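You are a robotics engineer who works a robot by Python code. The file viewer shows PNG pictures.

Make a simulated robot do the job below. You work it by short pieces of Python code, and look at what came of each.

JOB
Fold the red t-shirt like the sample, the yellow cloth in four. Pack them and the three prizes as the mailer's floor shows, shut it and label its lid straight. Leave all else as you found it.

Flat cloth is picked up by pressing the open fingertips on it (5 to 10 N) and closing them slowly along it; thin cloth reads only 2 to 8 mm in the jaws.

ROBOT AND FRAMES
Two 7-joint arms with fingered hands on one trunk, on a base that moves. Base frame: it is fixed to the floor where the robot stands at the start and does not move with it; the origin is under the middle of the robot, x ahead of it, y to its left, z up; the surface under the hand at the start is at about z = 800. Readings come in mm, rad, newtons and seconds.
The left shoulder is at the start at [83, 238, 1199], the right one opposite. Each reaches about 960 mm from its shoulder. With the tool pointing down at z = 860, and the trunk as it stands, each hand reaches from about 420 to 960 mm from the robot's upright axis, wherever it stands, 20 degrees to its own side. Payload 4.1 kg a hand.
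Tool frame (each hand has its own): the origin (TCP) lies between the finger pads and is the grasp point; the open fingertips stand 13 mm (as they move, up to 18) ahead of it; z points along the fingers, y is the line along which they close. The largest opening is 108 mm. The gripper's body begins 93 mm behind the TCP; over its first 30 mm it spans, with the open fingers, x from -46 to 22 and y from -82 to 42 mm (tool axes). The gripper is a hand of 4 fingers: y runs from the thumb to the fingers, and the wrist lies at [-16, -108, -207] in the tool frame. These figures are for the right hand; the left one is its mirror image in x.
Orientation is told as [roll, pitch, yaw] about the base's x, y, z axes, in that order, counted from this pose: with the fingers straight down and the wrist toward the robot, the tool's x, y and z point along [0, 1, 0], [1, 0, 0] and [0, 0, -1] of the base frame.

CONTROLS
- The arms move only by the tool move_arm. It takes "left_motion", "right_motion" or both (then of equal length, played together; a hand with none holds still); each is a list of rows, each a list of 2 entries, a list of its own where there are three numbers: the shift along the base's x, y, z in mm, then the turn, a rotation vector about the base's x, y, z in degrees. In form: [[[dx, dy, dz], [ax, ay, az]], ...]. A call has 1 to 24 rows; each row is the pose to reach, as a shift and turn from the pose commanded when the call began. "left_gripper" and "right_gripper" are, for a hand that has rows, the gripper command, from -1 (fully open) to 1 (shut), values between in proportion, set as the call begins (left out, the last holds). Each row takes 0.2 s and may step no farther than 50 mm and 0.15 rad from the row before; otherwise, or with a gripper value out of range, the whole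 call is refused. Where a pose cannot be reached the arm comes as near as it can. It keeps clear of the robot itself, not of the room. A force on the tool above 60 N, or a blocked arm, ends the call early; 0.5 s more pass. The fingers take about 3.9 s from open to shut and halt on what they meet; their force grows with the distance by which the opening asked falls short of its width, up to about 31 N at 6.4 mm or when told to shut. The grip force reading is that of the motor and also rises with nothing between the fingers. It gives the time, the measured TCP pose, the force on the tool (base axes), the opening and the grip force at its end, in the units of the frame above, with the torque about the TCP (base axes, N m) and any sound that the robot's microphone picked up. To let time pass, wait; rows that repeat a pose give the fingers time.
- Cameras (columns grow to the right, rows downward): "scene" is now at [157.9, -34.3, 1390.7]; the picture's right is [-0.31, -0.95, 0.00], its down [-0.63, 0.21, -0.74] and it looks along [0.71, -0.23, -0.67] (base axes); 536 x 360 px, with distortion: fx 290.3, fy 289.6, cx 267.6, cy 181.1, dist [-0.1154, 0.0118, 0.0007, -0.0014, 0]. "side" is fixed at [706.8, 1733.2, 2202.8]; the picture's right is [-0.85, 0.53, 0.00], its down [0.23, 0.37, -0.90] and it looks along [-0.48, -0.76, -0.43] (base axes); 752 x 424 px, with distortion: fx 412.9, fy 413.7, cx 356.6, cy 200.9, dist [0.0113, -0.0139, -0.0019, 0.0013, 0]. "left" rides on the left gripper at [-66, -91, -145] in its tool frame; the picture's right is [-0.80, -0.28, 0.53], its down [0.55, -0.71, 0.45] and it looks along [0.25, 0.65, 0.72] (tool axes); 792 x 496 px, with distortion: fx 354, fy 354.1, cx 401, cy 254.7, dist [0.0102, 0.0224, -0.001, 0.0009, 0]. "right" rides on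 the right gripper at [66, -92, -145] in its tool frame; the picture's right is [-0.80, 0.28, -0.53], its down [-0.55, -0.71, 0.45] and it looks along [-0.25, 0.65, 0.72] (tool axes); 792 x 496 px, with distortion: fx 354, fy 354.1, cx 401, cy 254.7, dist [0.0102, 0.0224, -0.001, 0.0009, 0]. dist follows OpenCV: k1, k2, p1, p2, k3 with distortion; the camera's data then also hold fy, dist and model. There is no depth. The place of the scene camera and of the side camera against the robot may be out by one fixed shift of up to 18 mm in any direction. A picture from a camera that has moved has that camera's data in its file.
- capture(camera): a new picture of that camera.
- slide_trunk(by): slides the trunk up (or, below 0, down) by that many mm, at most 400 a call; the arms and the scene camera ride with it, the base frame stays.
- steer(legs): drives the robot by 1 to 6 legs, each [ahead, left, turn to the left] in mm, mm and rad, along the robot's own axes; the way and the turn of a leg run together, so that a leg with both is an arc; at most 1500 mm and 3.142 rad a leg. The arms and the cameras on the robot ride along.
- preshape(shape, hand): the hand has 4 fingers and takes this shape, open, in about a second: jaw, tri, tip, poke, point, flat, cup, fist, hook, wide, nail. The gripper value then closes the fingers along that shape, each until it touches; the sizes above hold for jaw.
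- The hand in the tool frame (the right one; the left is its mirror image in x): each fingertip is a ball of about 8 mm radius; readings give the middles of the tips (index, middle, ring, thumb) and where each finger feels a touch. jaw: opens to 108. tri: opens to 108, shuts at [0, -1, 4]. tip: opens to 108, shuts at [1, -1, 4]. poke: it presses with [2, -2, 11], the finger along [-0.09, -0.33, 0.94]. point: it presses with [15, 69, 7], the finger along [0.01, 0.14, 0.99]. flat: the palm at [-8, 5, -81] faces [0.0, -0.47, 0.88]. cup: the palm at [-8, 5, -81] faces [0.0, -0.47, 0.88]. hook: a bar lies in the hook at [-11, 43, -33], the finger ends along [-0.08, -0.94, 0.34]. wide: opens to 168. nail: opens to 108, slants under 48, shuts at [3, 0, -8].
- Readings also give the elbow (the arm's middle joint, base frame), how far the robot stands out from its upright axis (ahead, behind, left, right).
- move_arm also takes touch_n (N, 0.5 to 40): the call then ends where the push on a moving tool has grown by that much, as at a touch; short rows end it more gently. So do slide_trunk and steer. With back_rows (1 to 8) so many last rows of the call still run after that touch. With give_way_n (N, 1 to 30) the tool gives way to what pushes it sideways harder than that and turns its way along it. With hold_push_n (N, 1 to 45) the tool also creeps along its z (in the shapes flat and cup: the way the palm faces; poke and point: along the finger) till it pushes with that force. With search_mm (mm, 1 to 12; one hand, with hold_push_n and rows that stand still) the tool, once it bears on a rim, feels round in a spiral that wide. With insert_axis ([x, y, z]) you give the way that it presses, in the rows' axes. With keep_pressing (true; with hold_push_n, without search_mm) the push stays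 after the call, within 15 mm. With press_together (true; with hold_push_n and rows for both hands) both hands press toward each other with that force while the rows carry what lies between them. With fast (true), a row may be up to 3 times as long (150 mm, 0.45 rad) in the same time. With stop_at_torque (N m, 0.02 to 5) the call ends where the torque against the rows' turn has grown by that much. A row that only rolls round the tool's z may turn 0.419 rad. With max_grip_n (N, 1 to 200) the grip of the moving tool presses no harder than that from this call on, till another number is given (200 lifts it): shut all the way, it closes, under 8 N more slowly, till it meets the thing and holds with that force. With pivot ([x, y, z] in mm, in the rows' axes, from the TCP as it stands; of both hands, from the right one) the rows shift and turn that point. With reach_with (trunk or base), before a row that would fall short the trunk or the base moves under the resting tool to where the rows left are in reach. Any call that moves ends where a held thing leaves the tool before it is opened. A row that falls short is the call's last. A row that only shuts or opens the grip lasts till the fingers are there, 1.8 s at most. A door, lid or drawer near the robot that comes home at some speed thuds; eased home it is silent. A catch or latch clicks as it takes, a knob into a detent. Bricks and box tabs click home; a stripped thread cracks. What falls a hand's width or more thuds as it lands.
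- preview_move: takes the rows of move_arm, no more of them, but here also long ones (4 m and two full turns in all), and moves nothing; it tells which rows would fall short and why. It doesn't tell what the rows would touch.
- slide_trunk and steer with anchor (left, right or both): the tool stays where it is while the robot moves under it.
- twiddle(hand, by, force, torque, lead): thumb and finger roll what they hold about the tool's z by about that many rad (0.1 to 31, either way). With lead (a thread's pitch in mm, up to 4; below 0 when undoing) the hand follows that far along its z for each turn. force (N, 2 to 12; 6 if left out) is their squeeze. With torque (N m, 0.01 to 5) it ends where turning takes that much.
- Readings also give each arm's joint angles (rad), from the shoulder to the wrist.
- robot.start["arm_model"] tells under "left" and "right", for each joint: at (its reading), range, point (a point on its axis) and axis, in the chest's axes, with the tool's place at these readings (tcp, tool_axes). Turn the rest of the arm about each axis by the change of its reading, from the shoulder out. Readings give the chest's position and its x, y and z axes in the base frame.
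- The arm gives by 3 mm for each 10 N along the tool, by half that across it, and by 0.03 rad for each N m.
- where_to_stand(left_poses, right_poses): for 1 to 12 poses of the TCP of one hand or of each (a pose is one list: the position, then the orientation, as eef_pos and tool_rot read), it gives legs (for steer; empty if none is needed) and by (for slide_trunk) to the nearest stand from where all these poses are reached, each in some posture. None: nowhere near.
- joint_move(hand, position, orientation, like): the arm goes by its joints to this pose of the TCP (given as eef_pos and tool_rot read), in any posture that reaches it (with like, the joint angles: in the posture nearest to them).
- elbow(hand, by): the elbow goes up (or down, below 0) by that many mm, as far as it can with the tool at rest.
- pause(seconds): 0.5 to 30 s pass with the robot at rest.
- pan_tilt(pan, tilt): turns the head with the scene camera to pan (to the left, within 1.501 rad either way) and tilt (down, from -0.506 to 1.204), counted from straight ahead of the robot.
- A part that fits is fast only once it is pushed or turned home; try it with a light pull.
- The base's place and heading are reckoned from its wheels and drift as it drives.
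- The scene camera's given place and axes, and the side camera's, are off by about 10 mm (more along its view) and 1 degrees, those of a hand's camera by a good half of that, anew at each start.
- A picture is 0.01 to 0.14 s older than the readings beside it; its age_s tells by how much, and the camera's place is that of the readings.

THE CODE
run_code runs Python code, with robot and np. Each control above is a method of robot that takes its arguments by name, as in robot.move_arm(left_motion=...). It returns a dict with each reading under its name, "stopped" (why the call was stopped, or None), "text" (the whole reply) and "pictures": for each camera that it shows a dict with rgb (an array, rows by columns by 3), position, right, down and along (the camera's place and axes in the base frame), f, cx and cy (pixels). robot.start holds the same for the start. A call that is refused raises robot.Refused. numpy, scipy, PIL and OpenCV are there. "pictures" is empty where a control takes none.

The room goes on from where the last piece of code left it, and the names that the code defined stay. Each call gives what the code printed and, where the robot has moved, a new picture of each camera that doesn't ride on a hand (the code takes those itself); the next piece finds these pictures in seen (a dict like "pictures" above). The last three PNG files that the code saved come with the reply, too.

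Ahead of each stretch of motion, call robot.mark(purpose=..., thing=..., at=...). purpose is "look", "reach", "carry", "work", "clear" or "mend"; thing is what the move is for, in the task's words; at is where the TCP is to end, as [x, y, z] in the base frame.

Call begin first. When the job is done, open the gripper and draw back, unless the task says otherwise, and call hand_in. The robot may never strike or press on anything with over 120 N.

Request:
begin()

```text
The code runs in /workdir/runs/start0.
t: 0.0
left_eef_pos: [538.7, 158.0, 917.2]
left_tool_rot: [0.0, 0.002, -0.002]
left_contact_force: [0.0, 0.0, 0.0]
left_torque: [0.0, 0.0, 0.0]
left_gripper_width: 107.7
left_grasp_force: 0.1
left_shape: jaw
left_fingertips: [[-8.7, 60.5, 4.2], [9.7, 61.8, 3.8], [28.9, 62.1, 0.1], [6.7, -61.3, 2.0]]
left_joint angles: [0.616, 0.735, -0.806, 2.381, 0.417, -1.803, 1.213]
left_elbow: [307.0, 455.0, 975.0]
right_eef_pos: [576.4, -323.5, 916.7]
right_tool_rot: [0.0, 0.002, 0.0]
right_contact_force: [0.0, 0.0, 0.0]
right_torque: [0.0, 0.0, 0.0]
right_gripper_width: 107.9
right_grasp_force: 0.1
right_shape: jaw
right_fingertips: [[9.3, 60.5, 4.3], [-10.0, 62.1, 3.6], [-28.1, 61.6, 0.2], [-7.1, -61.0, 1.6]]
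right_joint angles: [0.332, 0.562, -0.127, 2.222, 0.442, -1.77, 0.506]
right_elbow: [227.0, -430.0, 899.0]
trunk travel left (down, up): [-702.0, 238.0]
robot x, y, heading: [-0.4, 2.1, -0.002]
stands out: [660.0, 290.0, 530.0, 510.0]
chest position: [4.1, -0.3, 1195.1]
chest axes: [[1.0, 0.0, -0.0034], [0.0, 1.0, 0.0003], [0.0034, -0.0003, 1.0]]
head pan, tilt: [-0.318, 0.728]
at 0 s; pictures: scene, side
```

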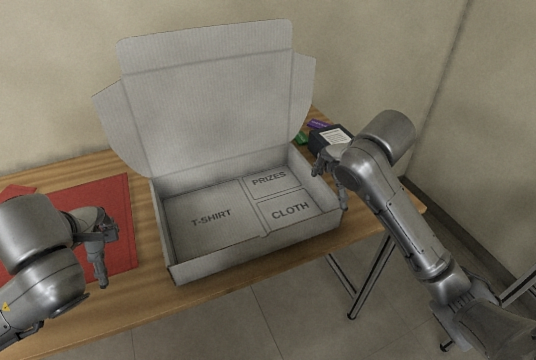

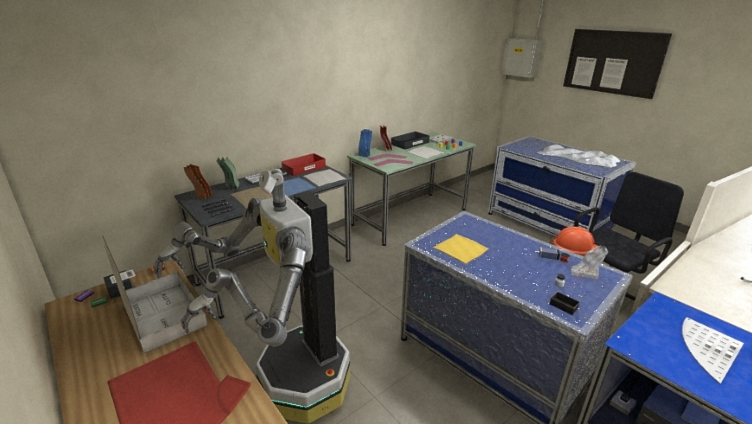

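```python
import numpy as np, cv2, os, json
from PIL import Image
print(os.getcwd())
s=robot.start
print([k for k in s.keys()])
for c,p in s['pictures'].items():
    print(c,{k:(v if k!='rgb' else v.shape) for k,v in p.items()})
print(s['arm_model'])
def save(p,name,scale=2,crop=None):
    a=p['rgb'] if isinstance(p,dict) else p
    if crop is not None:
        x0,y0,x1,y1=crop; a=a[y0:y1,x0:x1]
    im=Image.fromarray(a).resize((int(a.shape[1]*scale),int(a.shape[0]*scale)),Image.LANCZOS)
    im.save(name)
save(s['pictures']['scene'],'a.png',3)
save(s['pictures']['side'],'b.png',2.5)
print([m for m in dir(robot) if not m.startswith('_')])
```

```text
/workdir/runs/start0
['stopped', 'text', 't', 'left_eef_pos', 'left_tool_rot', 'left_contact_force', 'left_torque', 'left_gripper_width', 'left_grasp_force', 'left_shape', 'left_fingertips', 'left_joint angles', 'left_elbow', 'right_eef_pos', 'right_tool_rot', 'right_contact_force', 'right_torque', 'right_gripper_width', 'right_grasp_force', 'right_shape', 'right_fingertips', 'right_joint angles', 'right_elbow', 'trunk travel left (down, up)', 'robot x, y, heading', 'stands out', 'chest position', 'chest axes', 'head pan, tilt', 'pictures', 'arm_model']
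scene {'position': array([ 157.9,  -34.3, 1390.7]), 'right': array([-3.124e-01, -9.500e-01,  8.000e-04]), 'down': array([-0.6342,  0.2079, -0.7446]), 'along': array([ 0.7072, -0.2331, -0.6675]), 'f': 290.3, 'cx': 267.6, 'cy': 181.1, 'fy': 289.6, 'dist': array([-0.1154,  0.0118,  0.0007, -0.0014,  0.    ]), 'model': 'radial', 'age_s': 0.033, 'rgb': (360, 536, 3)}
right {'position': array([ 485.4, -258. , 1062.3]), 'right': array([ 0.2829, -0.7979,  0.5322]), 'down': array([-0.706 , -0.5488, -0.4477]), 'along': array([ 0.6493, -0.2492, -0.7186]), 'f': 354.0, 'cx': 401.0, 'cy': 254.7, 'fy': 354.1, 'dist': array([ 0.0102,  0.0224, -0.001 ,  0.0009,  0.    ]), 'model': 'radial', 'age_s': 0.029, 'rgb': (496, 792, 3)}
left {'position': array([ 448.2,   92.8, 1061.4]), 'right': array([-0.2843, -0.7977, -0.5319]), 'down': array([-0.7055,  0.5497, -0.4474]), 'along': array([ 0.6493,  0.2479, -0.719 ]), 'f': 354.0, 'cx': 401.0, 'cy': 254.7, 'fy': 354.1, 'dist': array([ 0.0102,  0.0224, -0.001 ,  0.0009,  0.    ]), 'model': 'radial', 'age_s': 0.032, 'rgb': (496, 792, 3)}
side {'position': array([ 706.8, 1733.2, 2202.8]), 'right': array([-0.8457,  0.5336,  0.    ]), 'down': array([ 0.2306,  0.3655, -0.9018]), 'along': array([-0.4812, -0.7627, -0.4322]), 'f': 412.9, 'cx': 356.6, 'cy': 200.9, 'fy': 413.7, 'dist': array([ 0.0113, -0.0139, -0.0019,  0.0013,  0.    ]), 'model': 'radial', 'age_s': 0.04, 'rgb': (424, 752, 3)}
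{'left': {'at': [0.61575, 0.73461, -0.80547, 2.38045, 0.41678, -1.80275, 1.21388], 'range': [[-1.15192, 2.96706], [-0.40143, 2.56563], [-2.56563, 2.56563], [0.03491, 2.51327], [-2.86234, 2.86234], [-2.00713, 2.00713], [-3.00197, 3.00197]], 'point': [[65.9, 166.0, 0.5], [78.5, 238.4, 4.3], [138.9, 309.7, -62.4], [303.2, 455.0, -219.7], [345.3, 356.9, -192.2], [423.2, 175.0, -67.7], [456.5, 174.9, -111.4]], 'axis': [[0.001, -0.9554, -0.2953], [0.8144, -0.1706, 0.5547], [-0.5259, -0.6209, 0.5813], [-0.4175, -0.407, -0.8124], [-0.1303, 0.9116, -0.3898], [-0.7458, -0.3492, -0.5674], [-0.6059, 0.0014, 0.7955]], 'slides': [False, False, False, False, False, False, False], 'tcp': [532.5, 158.5, -274.1], 'tool_axes': [[0.001, 1.0, -0.0009], [1.0, -0.001, 0.0051], [0.0051, -0.001, -1.0]]}, 'right': {'at': [0.33074, 0.56147, -0.12811, 2.22233, 0.44192, -1.76976, 0.50649], 'range': [[-1.15192, 2.96706], [-0.40143, 2.56563], [-2.56563, 2.56563], [0.03491, 2.51327], [-2.86234, 2.86234], [-2.00713, 2.00713], [-3.00197, 3.00197]], 'point': [[65.9, -165.3, 0.6], [73.0, -238.6, 1.7], [109.3, -298.0, -89.6], [224.1, -430.1, -295.0], [309.5, -388.9, -238.8], [460.7, -339.1, -67.7], [494.1, -339.2, -111.4]], 'axis': [[-0.001, -0.9553, 0.2958], [-0.9447, -0.0961, -0.3135], [0.3165, -0.5171, -0.7953], [0.0357, -0.8313, 0.5547], [0.5618, 0.4757, 0.6768], [0.3857, -0.8744, 0.2945], [0.6064, -0.0003, -0.7952]], 'slides': [False, False, False, False, False, False, False], 'tcp': [570.2, -323.0, -274.0], 'tool_axes': [[0.0001, 1.0, -0.0004], [1.0, -0.0001, 0.0057], [0.0057, -0.0004, -1.0]]}}
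['Refused', 'start']
at 0 s; pictures: a.png, b.png
```

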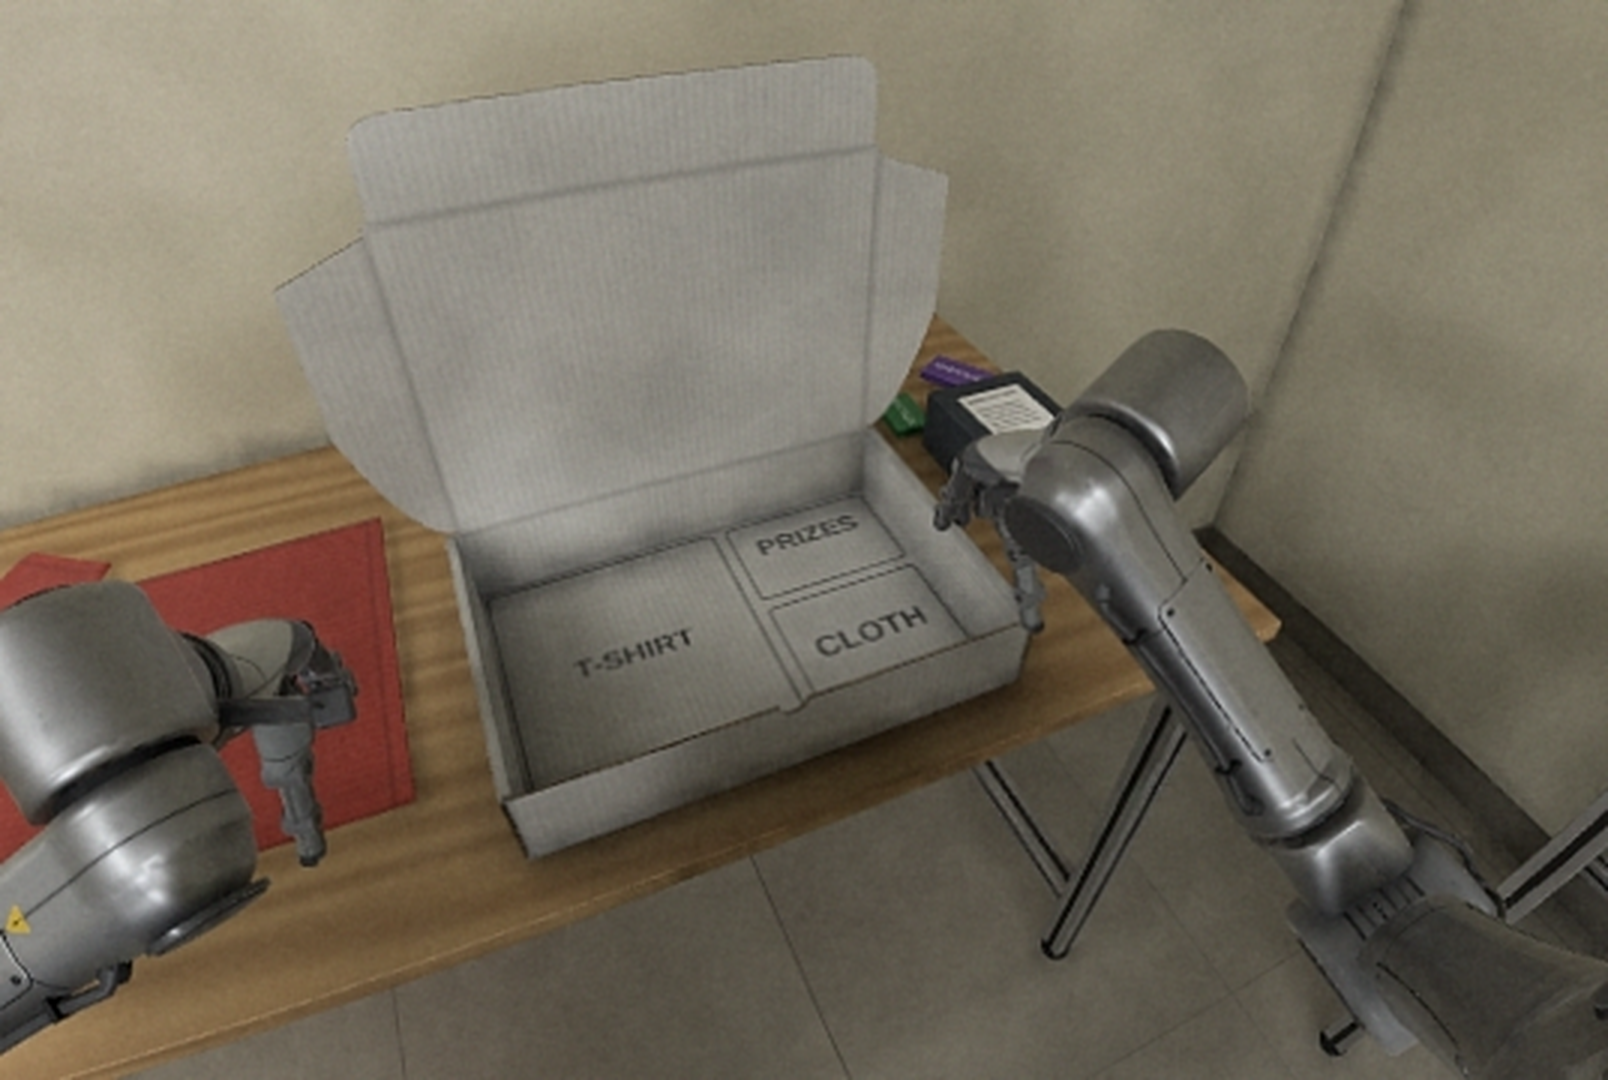

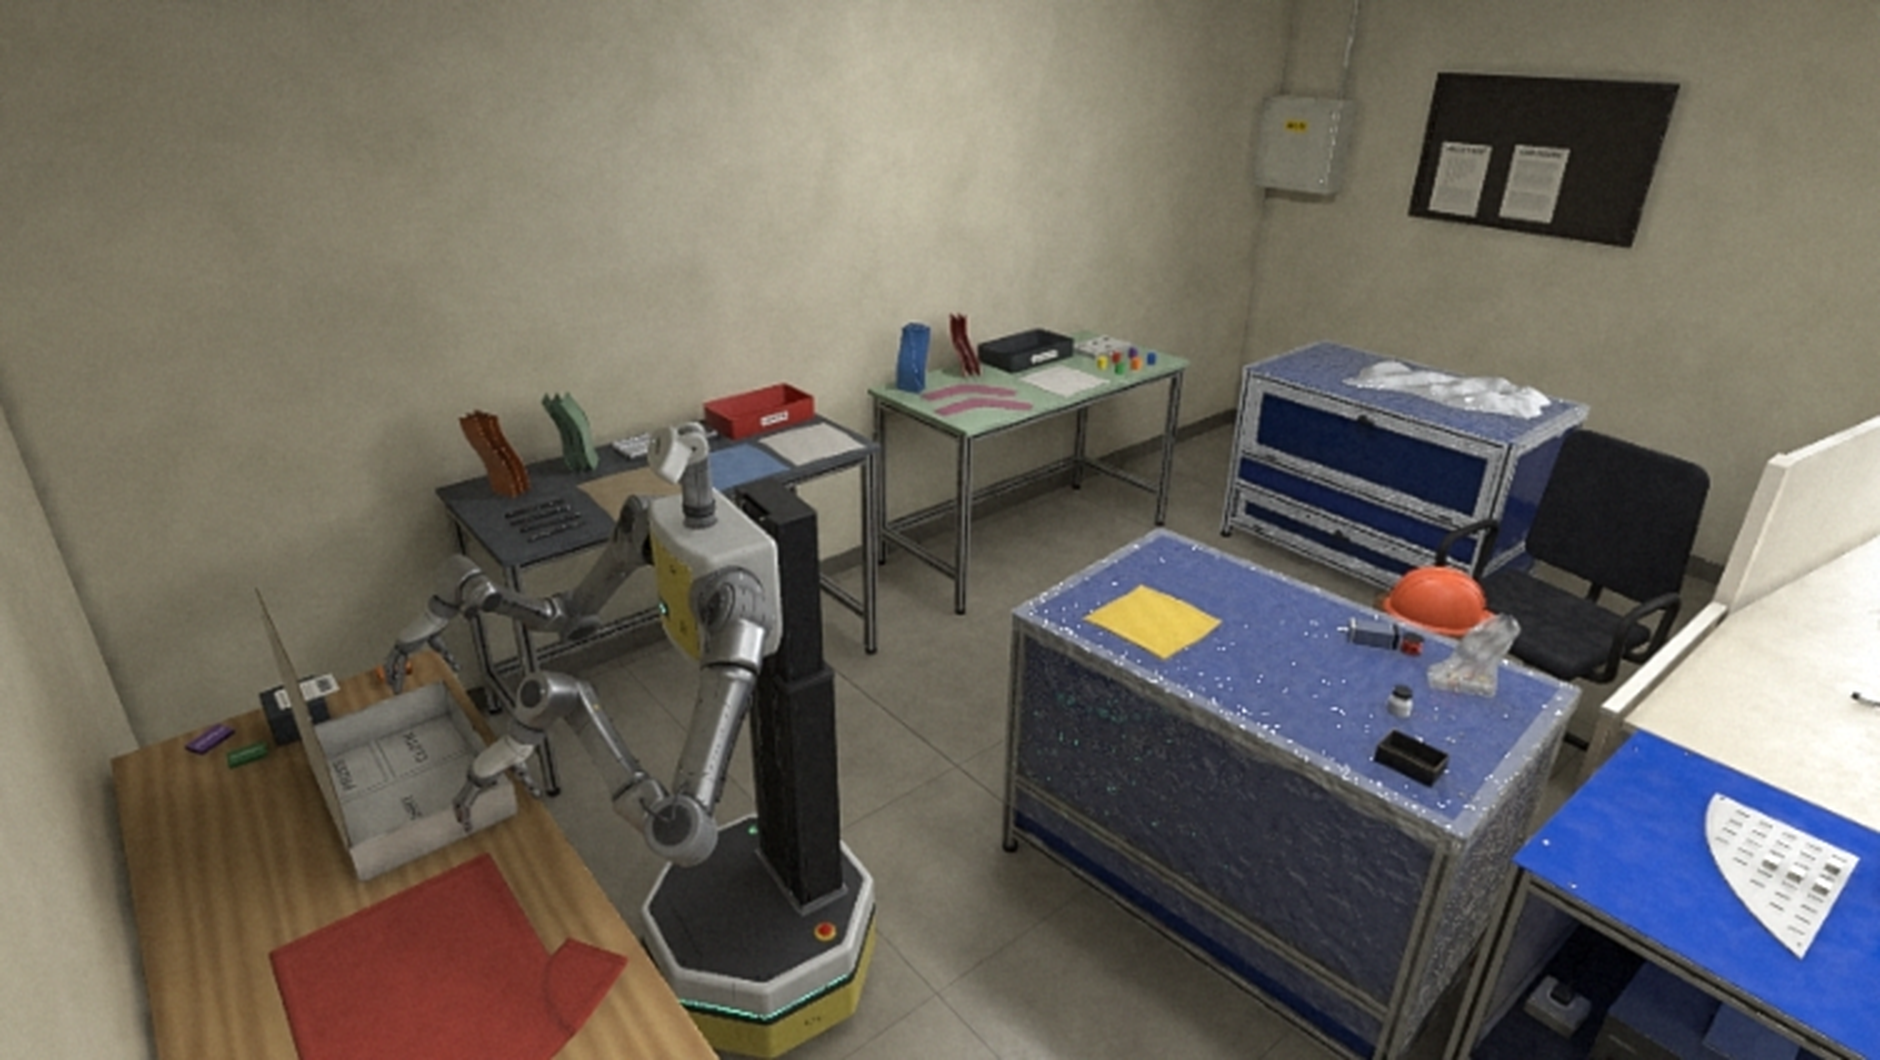

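```python
save(s['pictures']['left'],'a.png',2)
save(s['pictures']['right'],'b.png',2)
save(s['pictures']['side'],'c.png',6,(30,220,290,424))
```

```text
at 0 s; pictures: a.png, b.png, c.png
```

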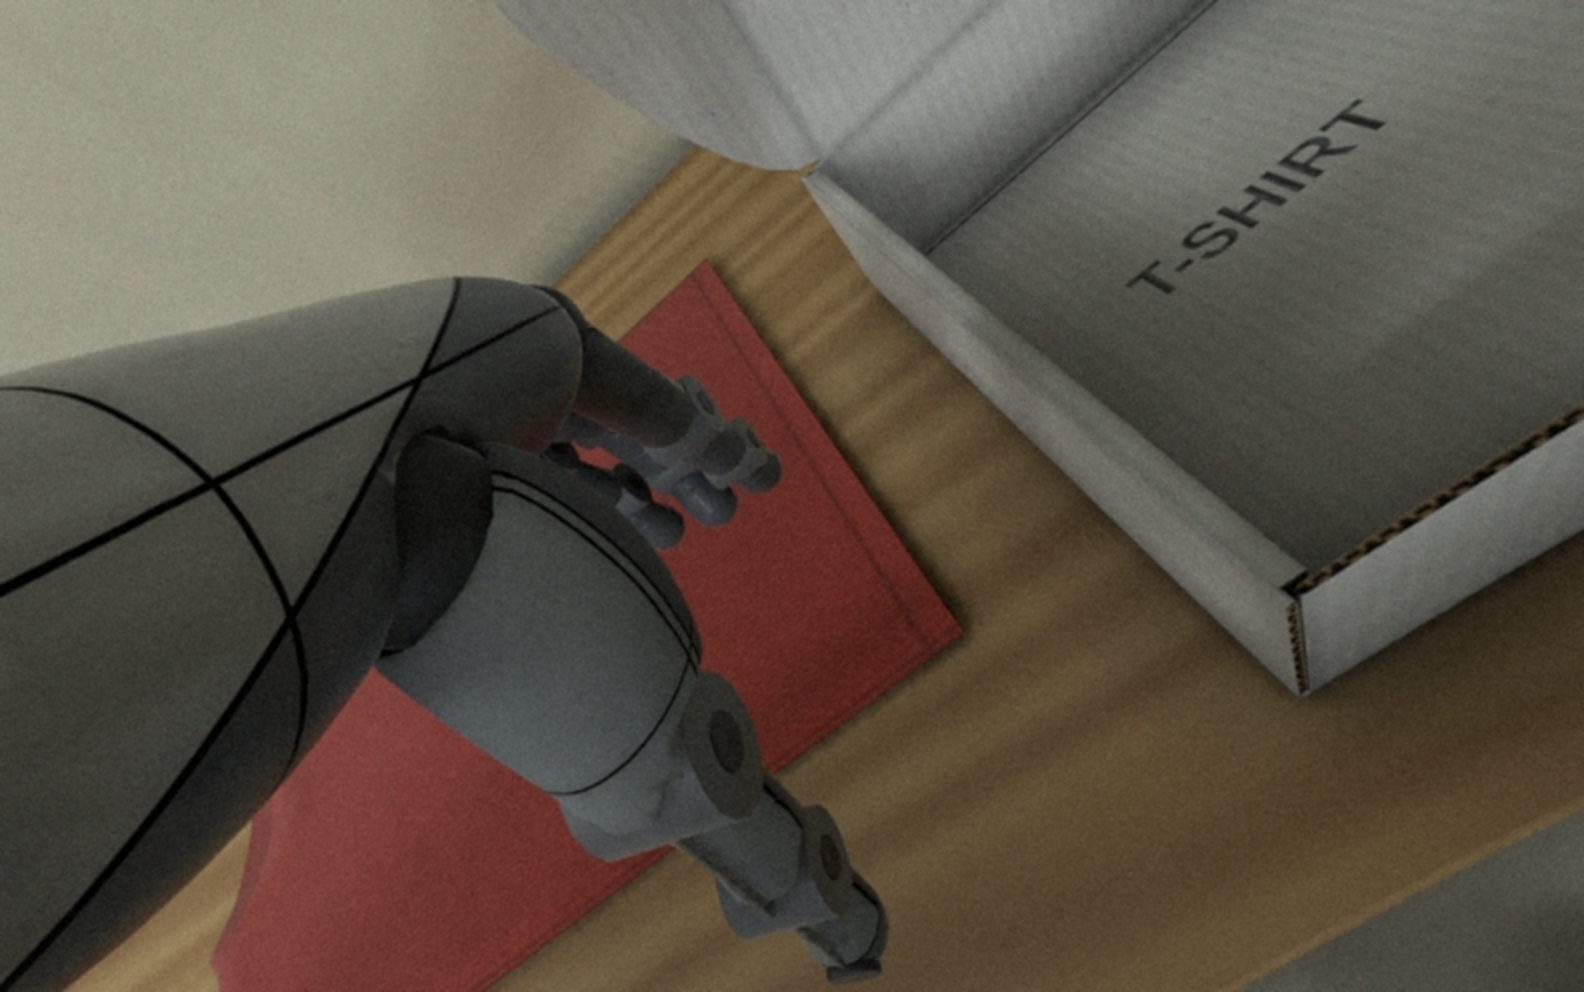

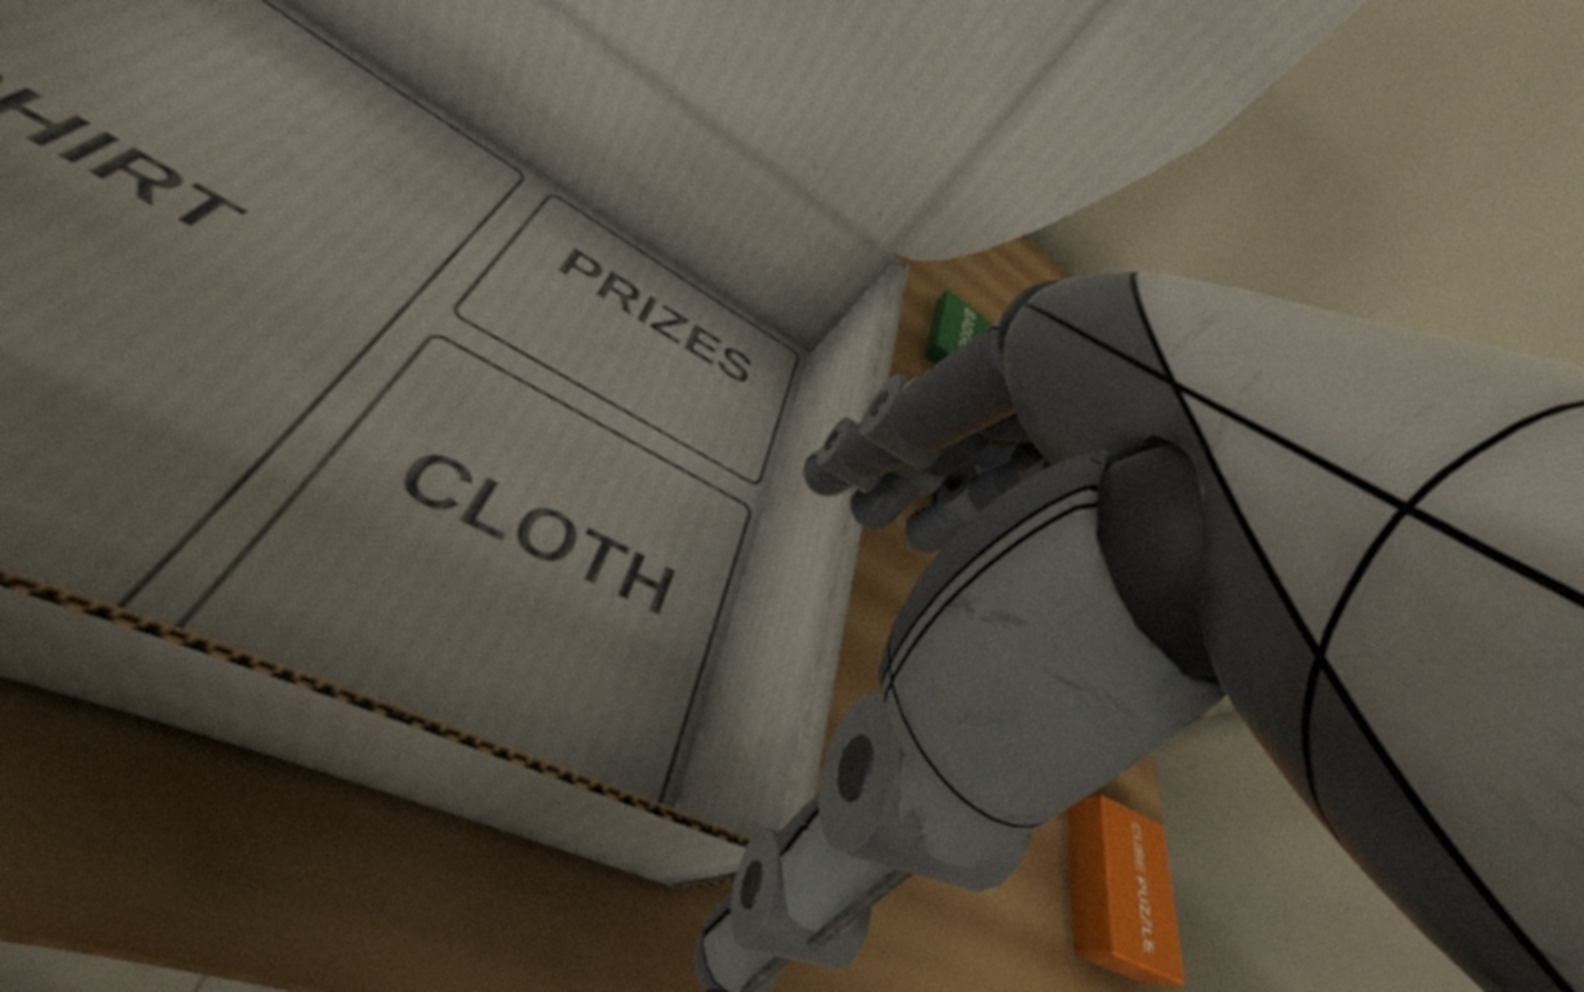

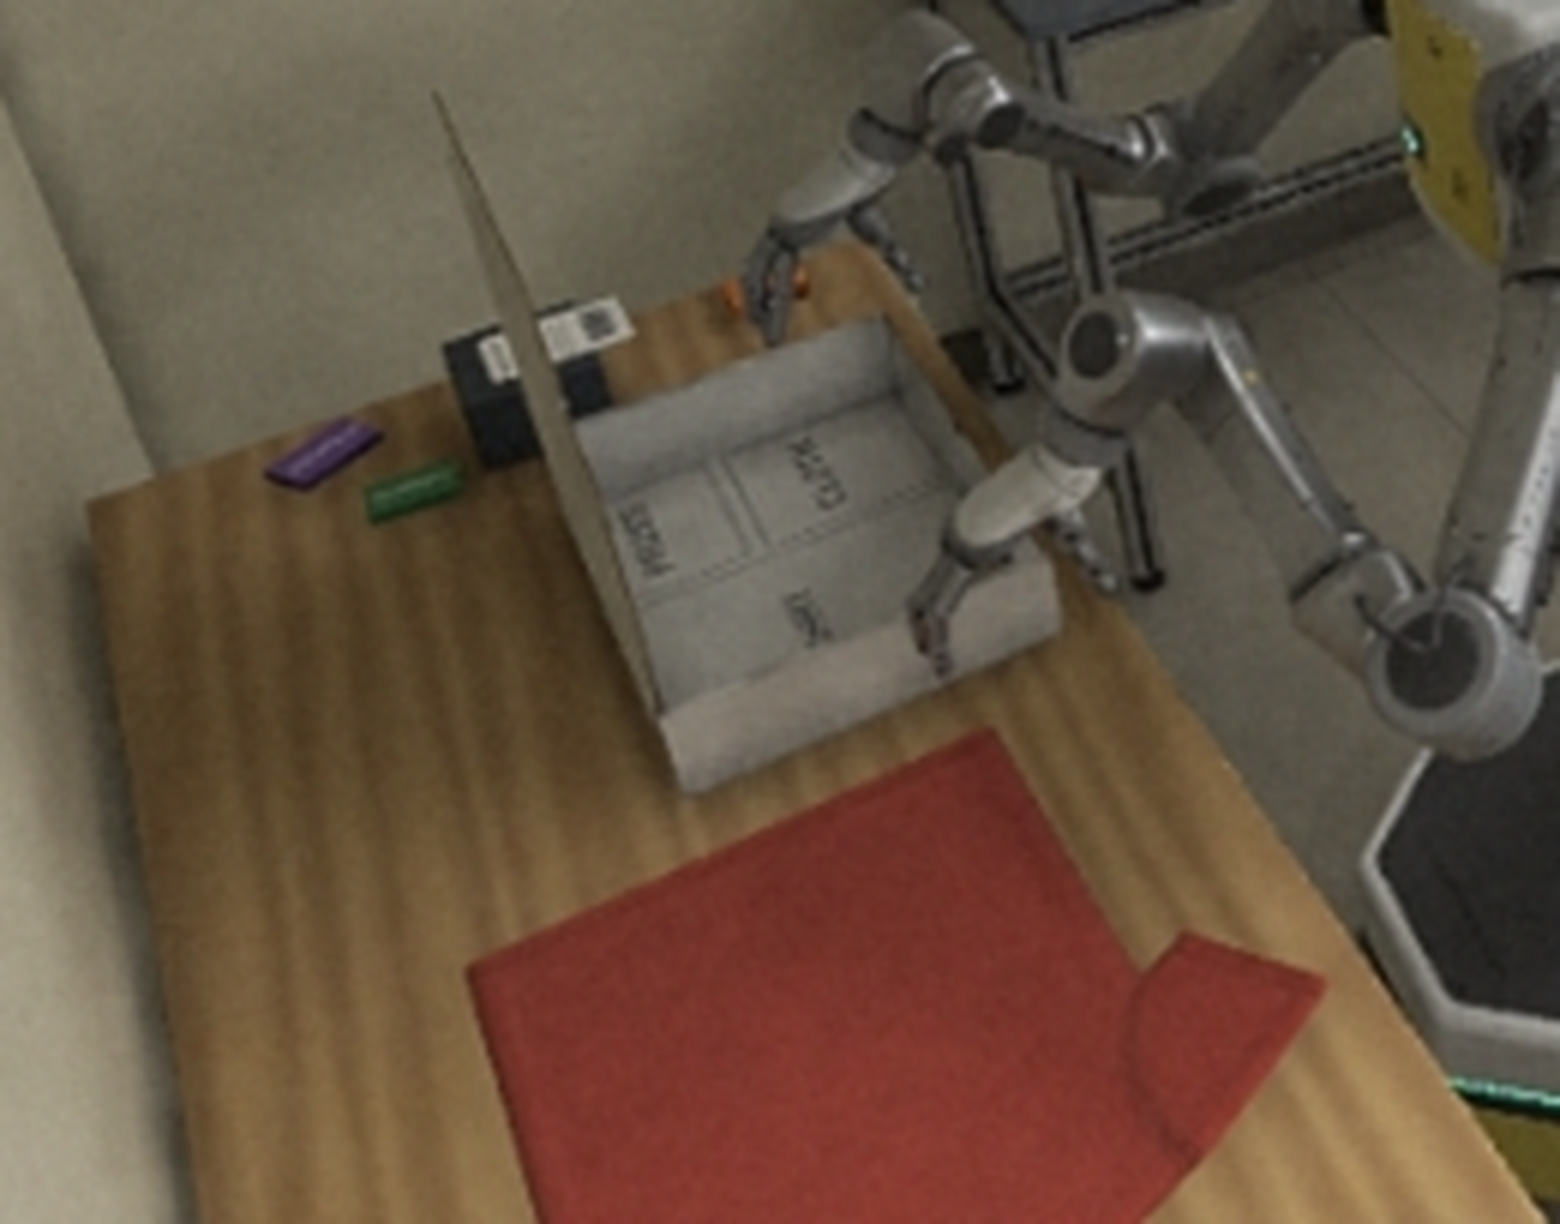

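```python
from scipy.spatial.transform import Rotation as Rot
def K_(p): return np.array([[p['f'],0,p['cx']],[0,p.get('fy',p['f']),p['cy']],[0,0,1.]])
def Rc(p): return np.stack([p['right'],p['down'],p['along']],1)
def ray(p,u,v):
    n=cv2.undistortPointsIter(np.array([[[u,v]]],float),K_(p),np.array(p['dist'],float),None,None,(cv2.TERM_CRITERIA_COUNT|cv2.TERM_CRITERIA_EPS,100,1e-9))[0,0]
    d=Rc(p)@np.array([n[0],n[1],1.]); return d/np.linalg.norm(d)
def onz(p,u,v,z=800.):
    d=ray(p,u,v); o=np.array(p['position'],float); return o+d*(z-o[2])/d[2]
def proj(p,P):
    P=np.atleast_2d(np.array(P,float)); c=(P-p['position'])@Rc(p)
    uv,_=cv2.projectPoints(c.reshape(-1,1,3),np.zeros(3),np.zeros(3),K_(p),np.array(p['dist'],float))
    return uv.reshape(-1,2)
def tri(*obs):
    A=np.zeros((3,3));b=np.zeros(3)
    for p,u,v in obs:
        d=ray(p,u,v);M=np.eye(3)-np.outer(d,d);A+=M;b+=M@p['position']
    X=np.linalg.solve(A,b)
    return X,[round(float(np.linalg.norm(np.cross(X-p['position'],ray(p,u,v)))),1) for p,u,v in obs]
def ortho(p,x0,x1,y0,y1,z=800,res=1.0,grid=50,name=None):
    # top view: up = +x, left = +y
    xs=np.arange(x1,x0,-res); ys=np.arange(y1,y0,-res)
    X,Y=np.meshgrid(xs,ys,indexing='ij')
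    P=np.stack([X,Y,np.full_like(X,z)],-1).reshape(-1,3)
    c=(P-p['position'])@Rc(p)
    x=c[:,0]/c[:,2];y=c[:,1]/c[:,2];k1,k2,p1,p2,k3=p['dist'];r2=x*x+y*y
    f=1+k1*r2+k2*r2*r2+k3*r2**3
    u=(x*f+2*p1*x*y+p2*(r2+2*x*x))*p['f']+p['cx'];v=(y*f+p1*(r2+2*y*y)+2*p2*x*y)*p['fy']+p['cy']
    bad=(c[:,2]<=0)|(r2>3.5); u[bad]=-10;v[bad]=-10
    im=cv2.remap(p['rgb'],u.reshape(X.shape).astype(np.float32),v.reshape(X.shape).astype(np.float32),cv2.INTER_CUBIC)
    im=np.ascontiguousarray(im)
    if grid:
        ov=im.copy()
        for gx in np.arange(np.ceil(x0/grid)*grid,x1,grid):
            r=int(round((x1-gx)/res)); cv2.line(ov,(0,r),(im.shape[1],r),(0,255,255),1)
        for gy in np.arange(np.ceil(y0/grid)*grid,y1,grid):
            cc=int(round((y1-gy)/res)); cv2.line(ov,(cc,0),(cc,im.shape[0]),(0,255,255),1)
        im=cv2.addWeighted(im,0.8,ov,0.2,0)
        for gx in np.arange(np.ceil(x0/grid)*grid,x1,grid):
            r=int(round((x1-gx)/res)); cv2.putText(im,str(int(gx)),(2,r-2),0,0.4,(255,255,0),1)
        for gy in np.arange(np.ceil(y0/grid)*grid,y1,grid):
            cc=int(round((y1-gy)/res)); cv2.putText(im,str(int(gy)),(cc+2,12),0,0.4,(255,255,0),1)
    if name: Image.fromarray(im).save(name)
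    return im
np.set_printoptions(precision=1,suppress=True)
P0=s['pictures']
robot.mark(purpose='look',thing='red t-shirt and the sample',at=[538.7,158,917.2])
r=robot.pan_tilt(pan=0.8,tilt=0.65)
print(r['text'])
print(r['pictures'].keys())
P1=robot.capture(camera='scene')['pictures']['scene']
save(P1,'a.png',3)
```

```text
t: 1.7
left_eef_pos: [538.8, 158.1, 917.4]
left_tool_rot: [0.0, 0.003, -0.002]
left_contact_force: [0.0, -0.4, 0.0]
left_torque: [0.06, 0.0, 0.04]
left_gripper_width: 107.7
left_grasp_force: 0.2
left_shape: jaw
left_fingertips: [[-8.7, 60.5, 4.2], [9.7, 61.8, 3.8], [28.9, 62.1, 0.1], [6.7, -61.3, 2.0]]
left_joint angles: [0.616, 0.735, -0.805, 2.381, 0.419, -1.803, 1.213]
left_elbow: [307.0, 455.0, 975.0]
right_eef_pos: [576.5, -323.4, 916.8]
right_tool_rot: [0.0, 0.002, 0.0]
right_contact_force: [0.0, -0.1, 0.5]
right_torque: [0.02, 0.06, 0.02]
right_gripper_width: 107.9
right_grasp_force: 0.0
right_shape: jaw
right_fingertips: [[9.3, 60.5, 4.3], [-10.0, 62.1, 3.6], [-28.1, 61.6, 0.2], [-7.1, -61.0, 1.6]]
right_joint angles: [0.332, 0.562, -0.127, 2.222, 0.443, -1.772, 0.506]
right_elbow: [227.0, -430.0, 899.0]
trunk travel left (down, up): [-702.0, 238.0]
robot x, y, heading: [-0.4, 2.1, -0.002]
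stands out: [660.0, 290.0, 530.0, 510.0]
chest position: [4.0, -0.3, 1195.1]
chest axes: [[1.0, 0.0, -0.0034], [0.0, 1.0, 0.0002], [0.0034, -0.0002, 1.0]]
head pan, tilt: [0.798, 0.649]
dict_keys([])
at 2 s; pictures: scene, side, a.png
```

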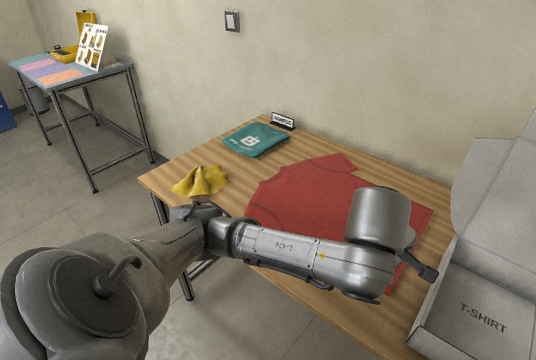

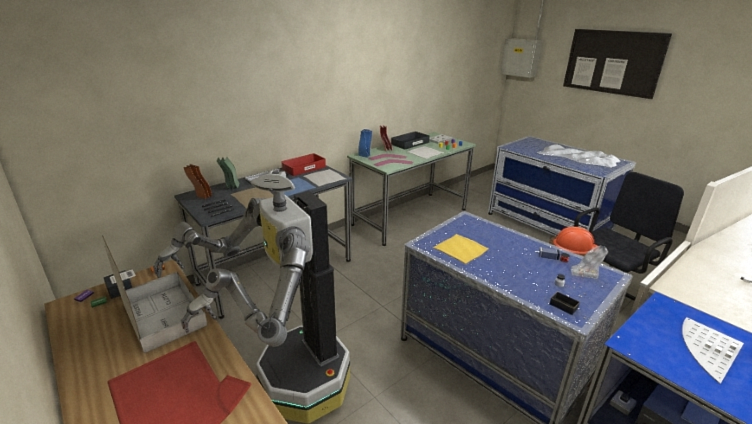

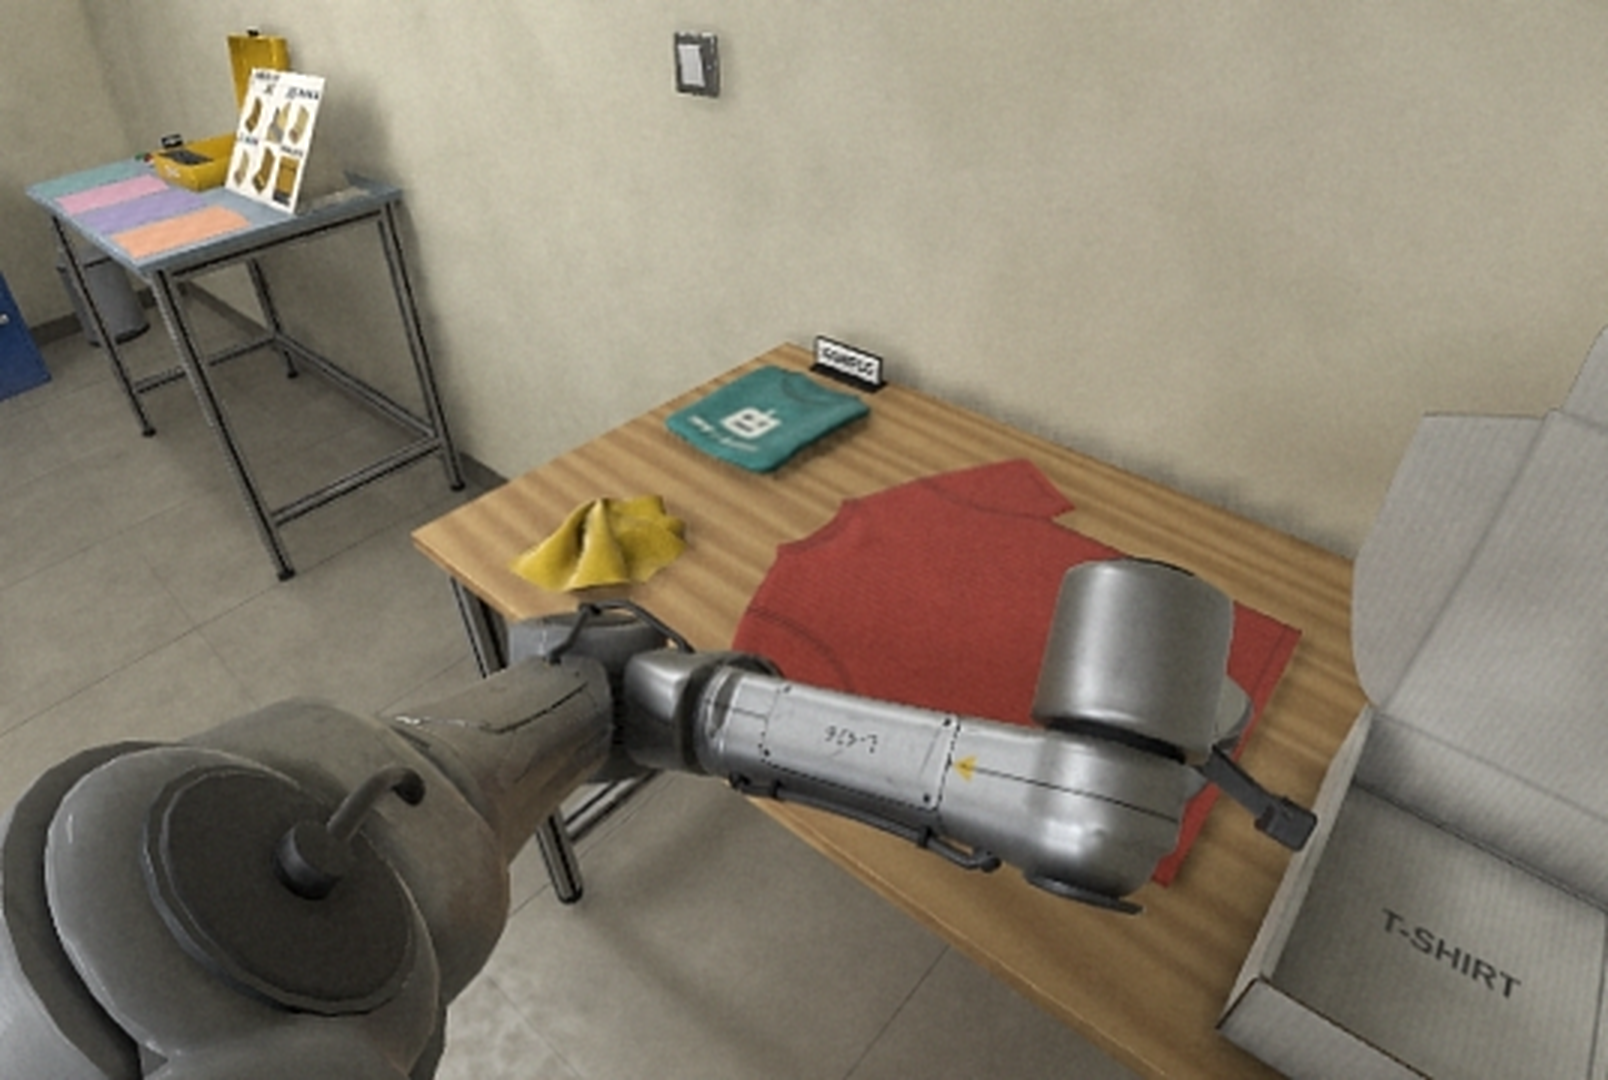

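```python
ortho(P1,350,1250,0,1400,800,1.0,50,'a.png')
ortho(P0['scene'],350,1250,-700,500,800,1.0,50,'b.png')
ortho(P0['side'],350,1250,-700,900,800,1.0,50,'c.png');
```

```text
at 2 s; pictures: a.png, b.png, c.png
```

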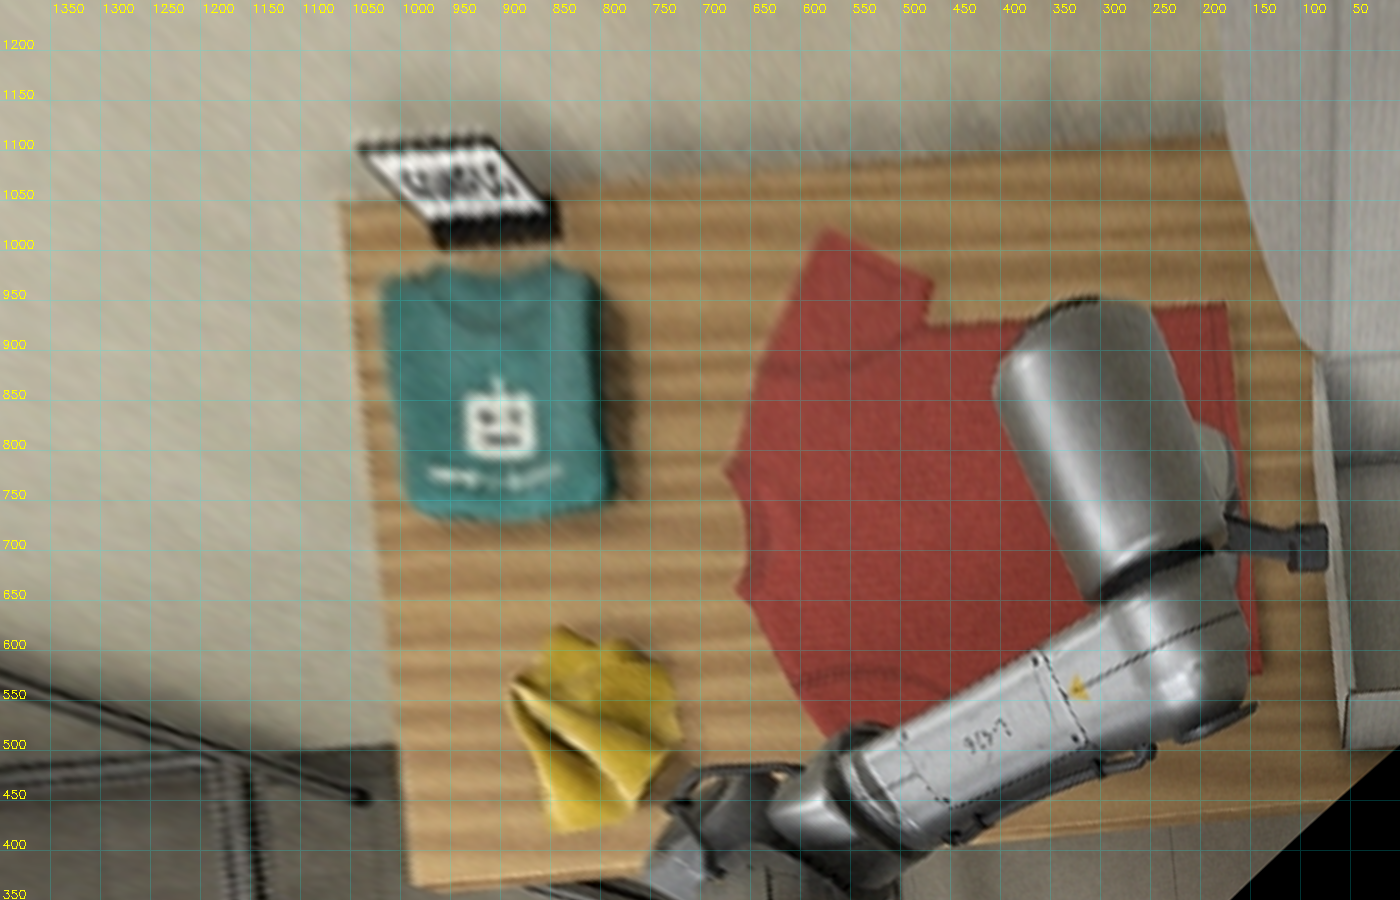

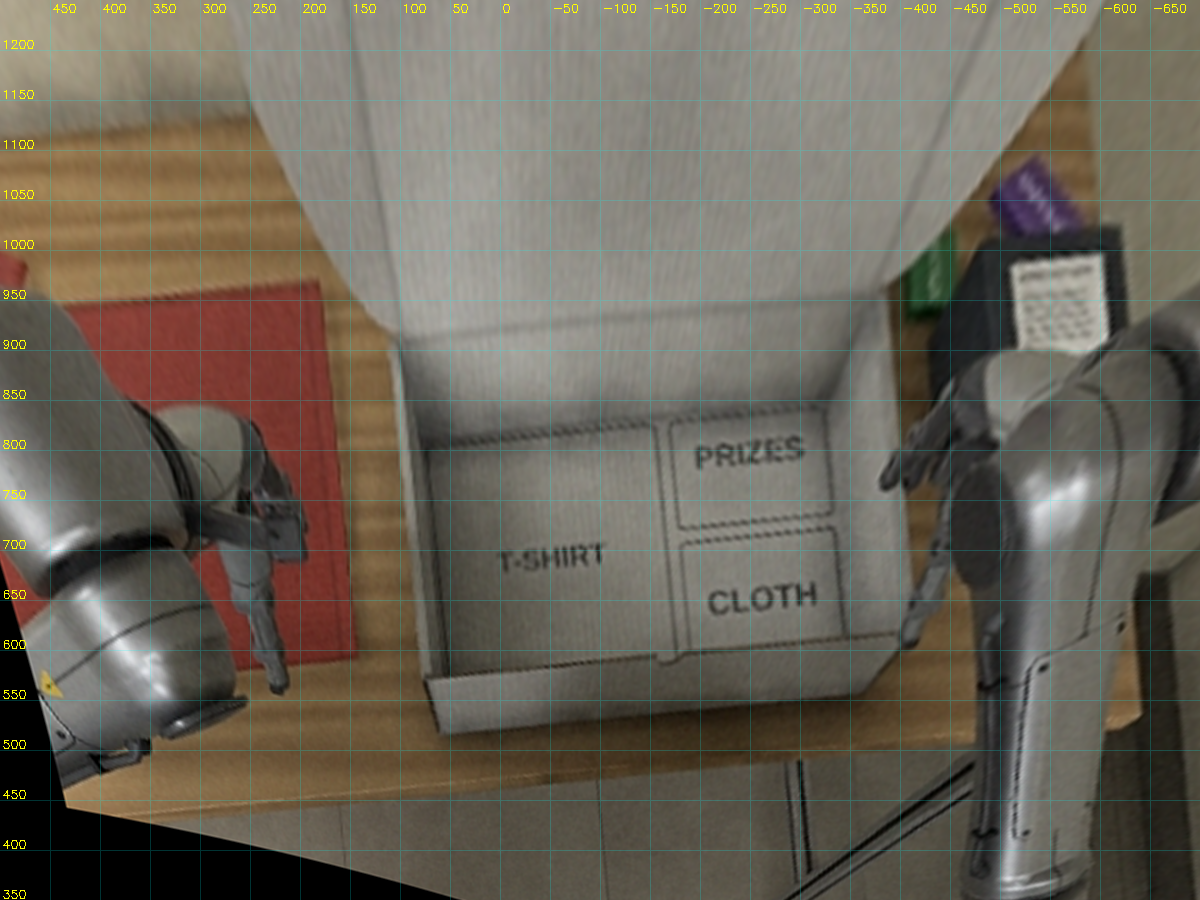

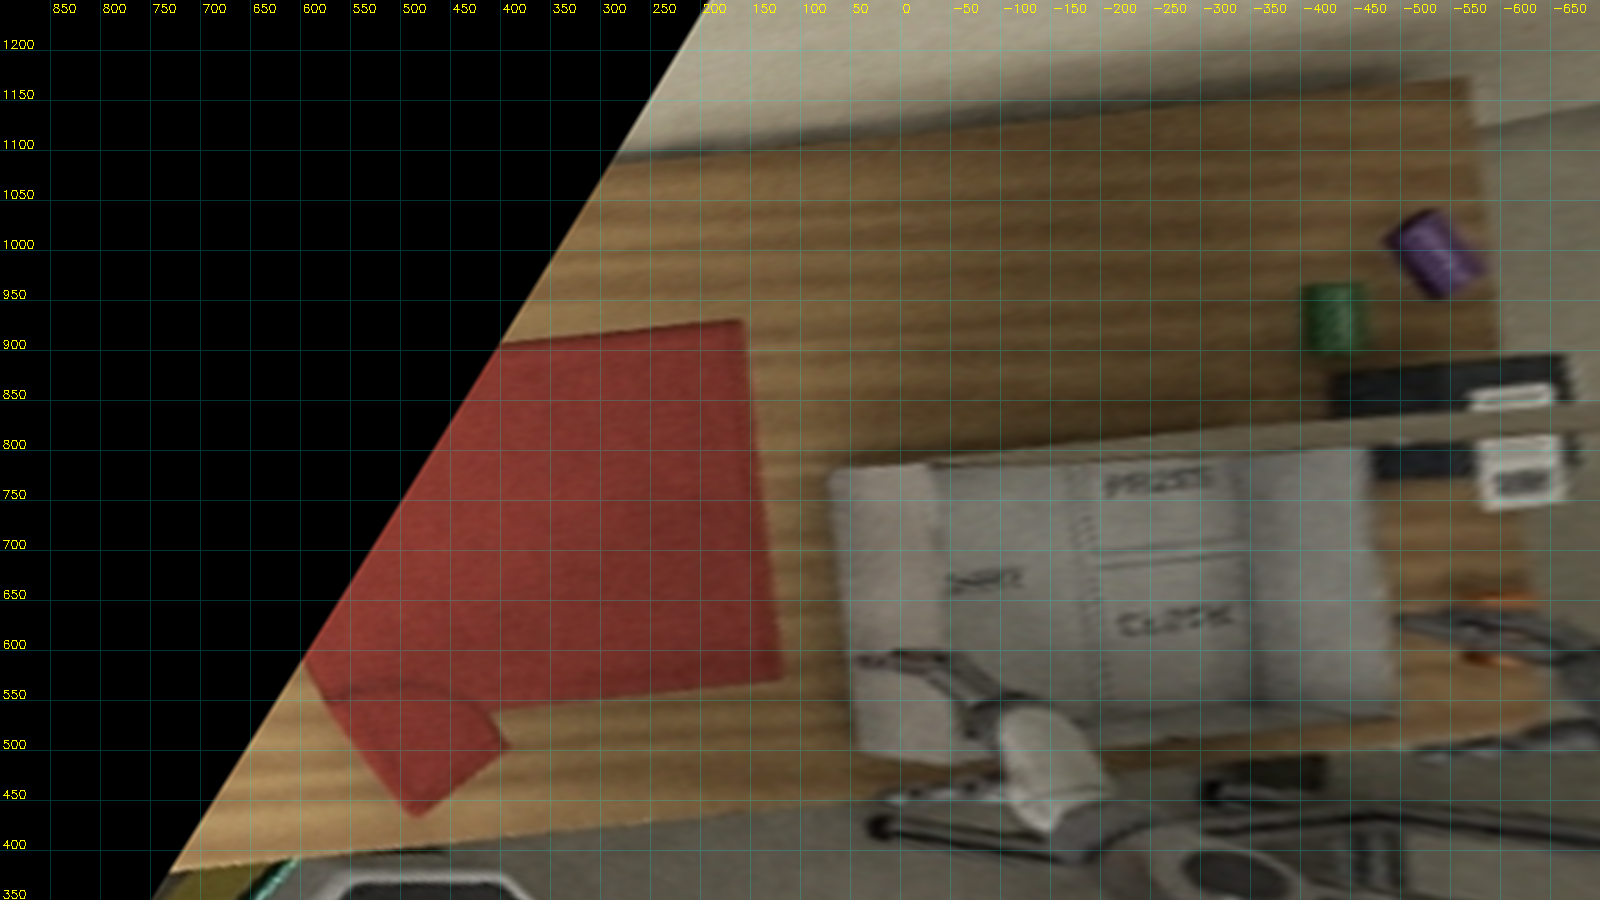

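```python
def avgcap(cam,n=4):
    ps=[robot.capture(camera=cam)['pictures'][cam] for _ in range(n)]
    p=dict(ps[-1]); p['rgb']=np.clip(np.mean([q['rgb'].astype(np.float32) for q in ps],0)+0.5,0,255).astype(np.uint8)
    return p
P1=avgcap('scene'); S1=avgcap('side')
save(P1,'a.png',9,(150,95,320,215))
save(S1,'b.png',7,(400,200,620,330))
save(P0['scene'],'c.png',12,(280,100,380,170))
print(robot.capture(camera='scene')['text'])
```

```text
taken
at 2 s; pictures: a.png, b.png, c.png
```

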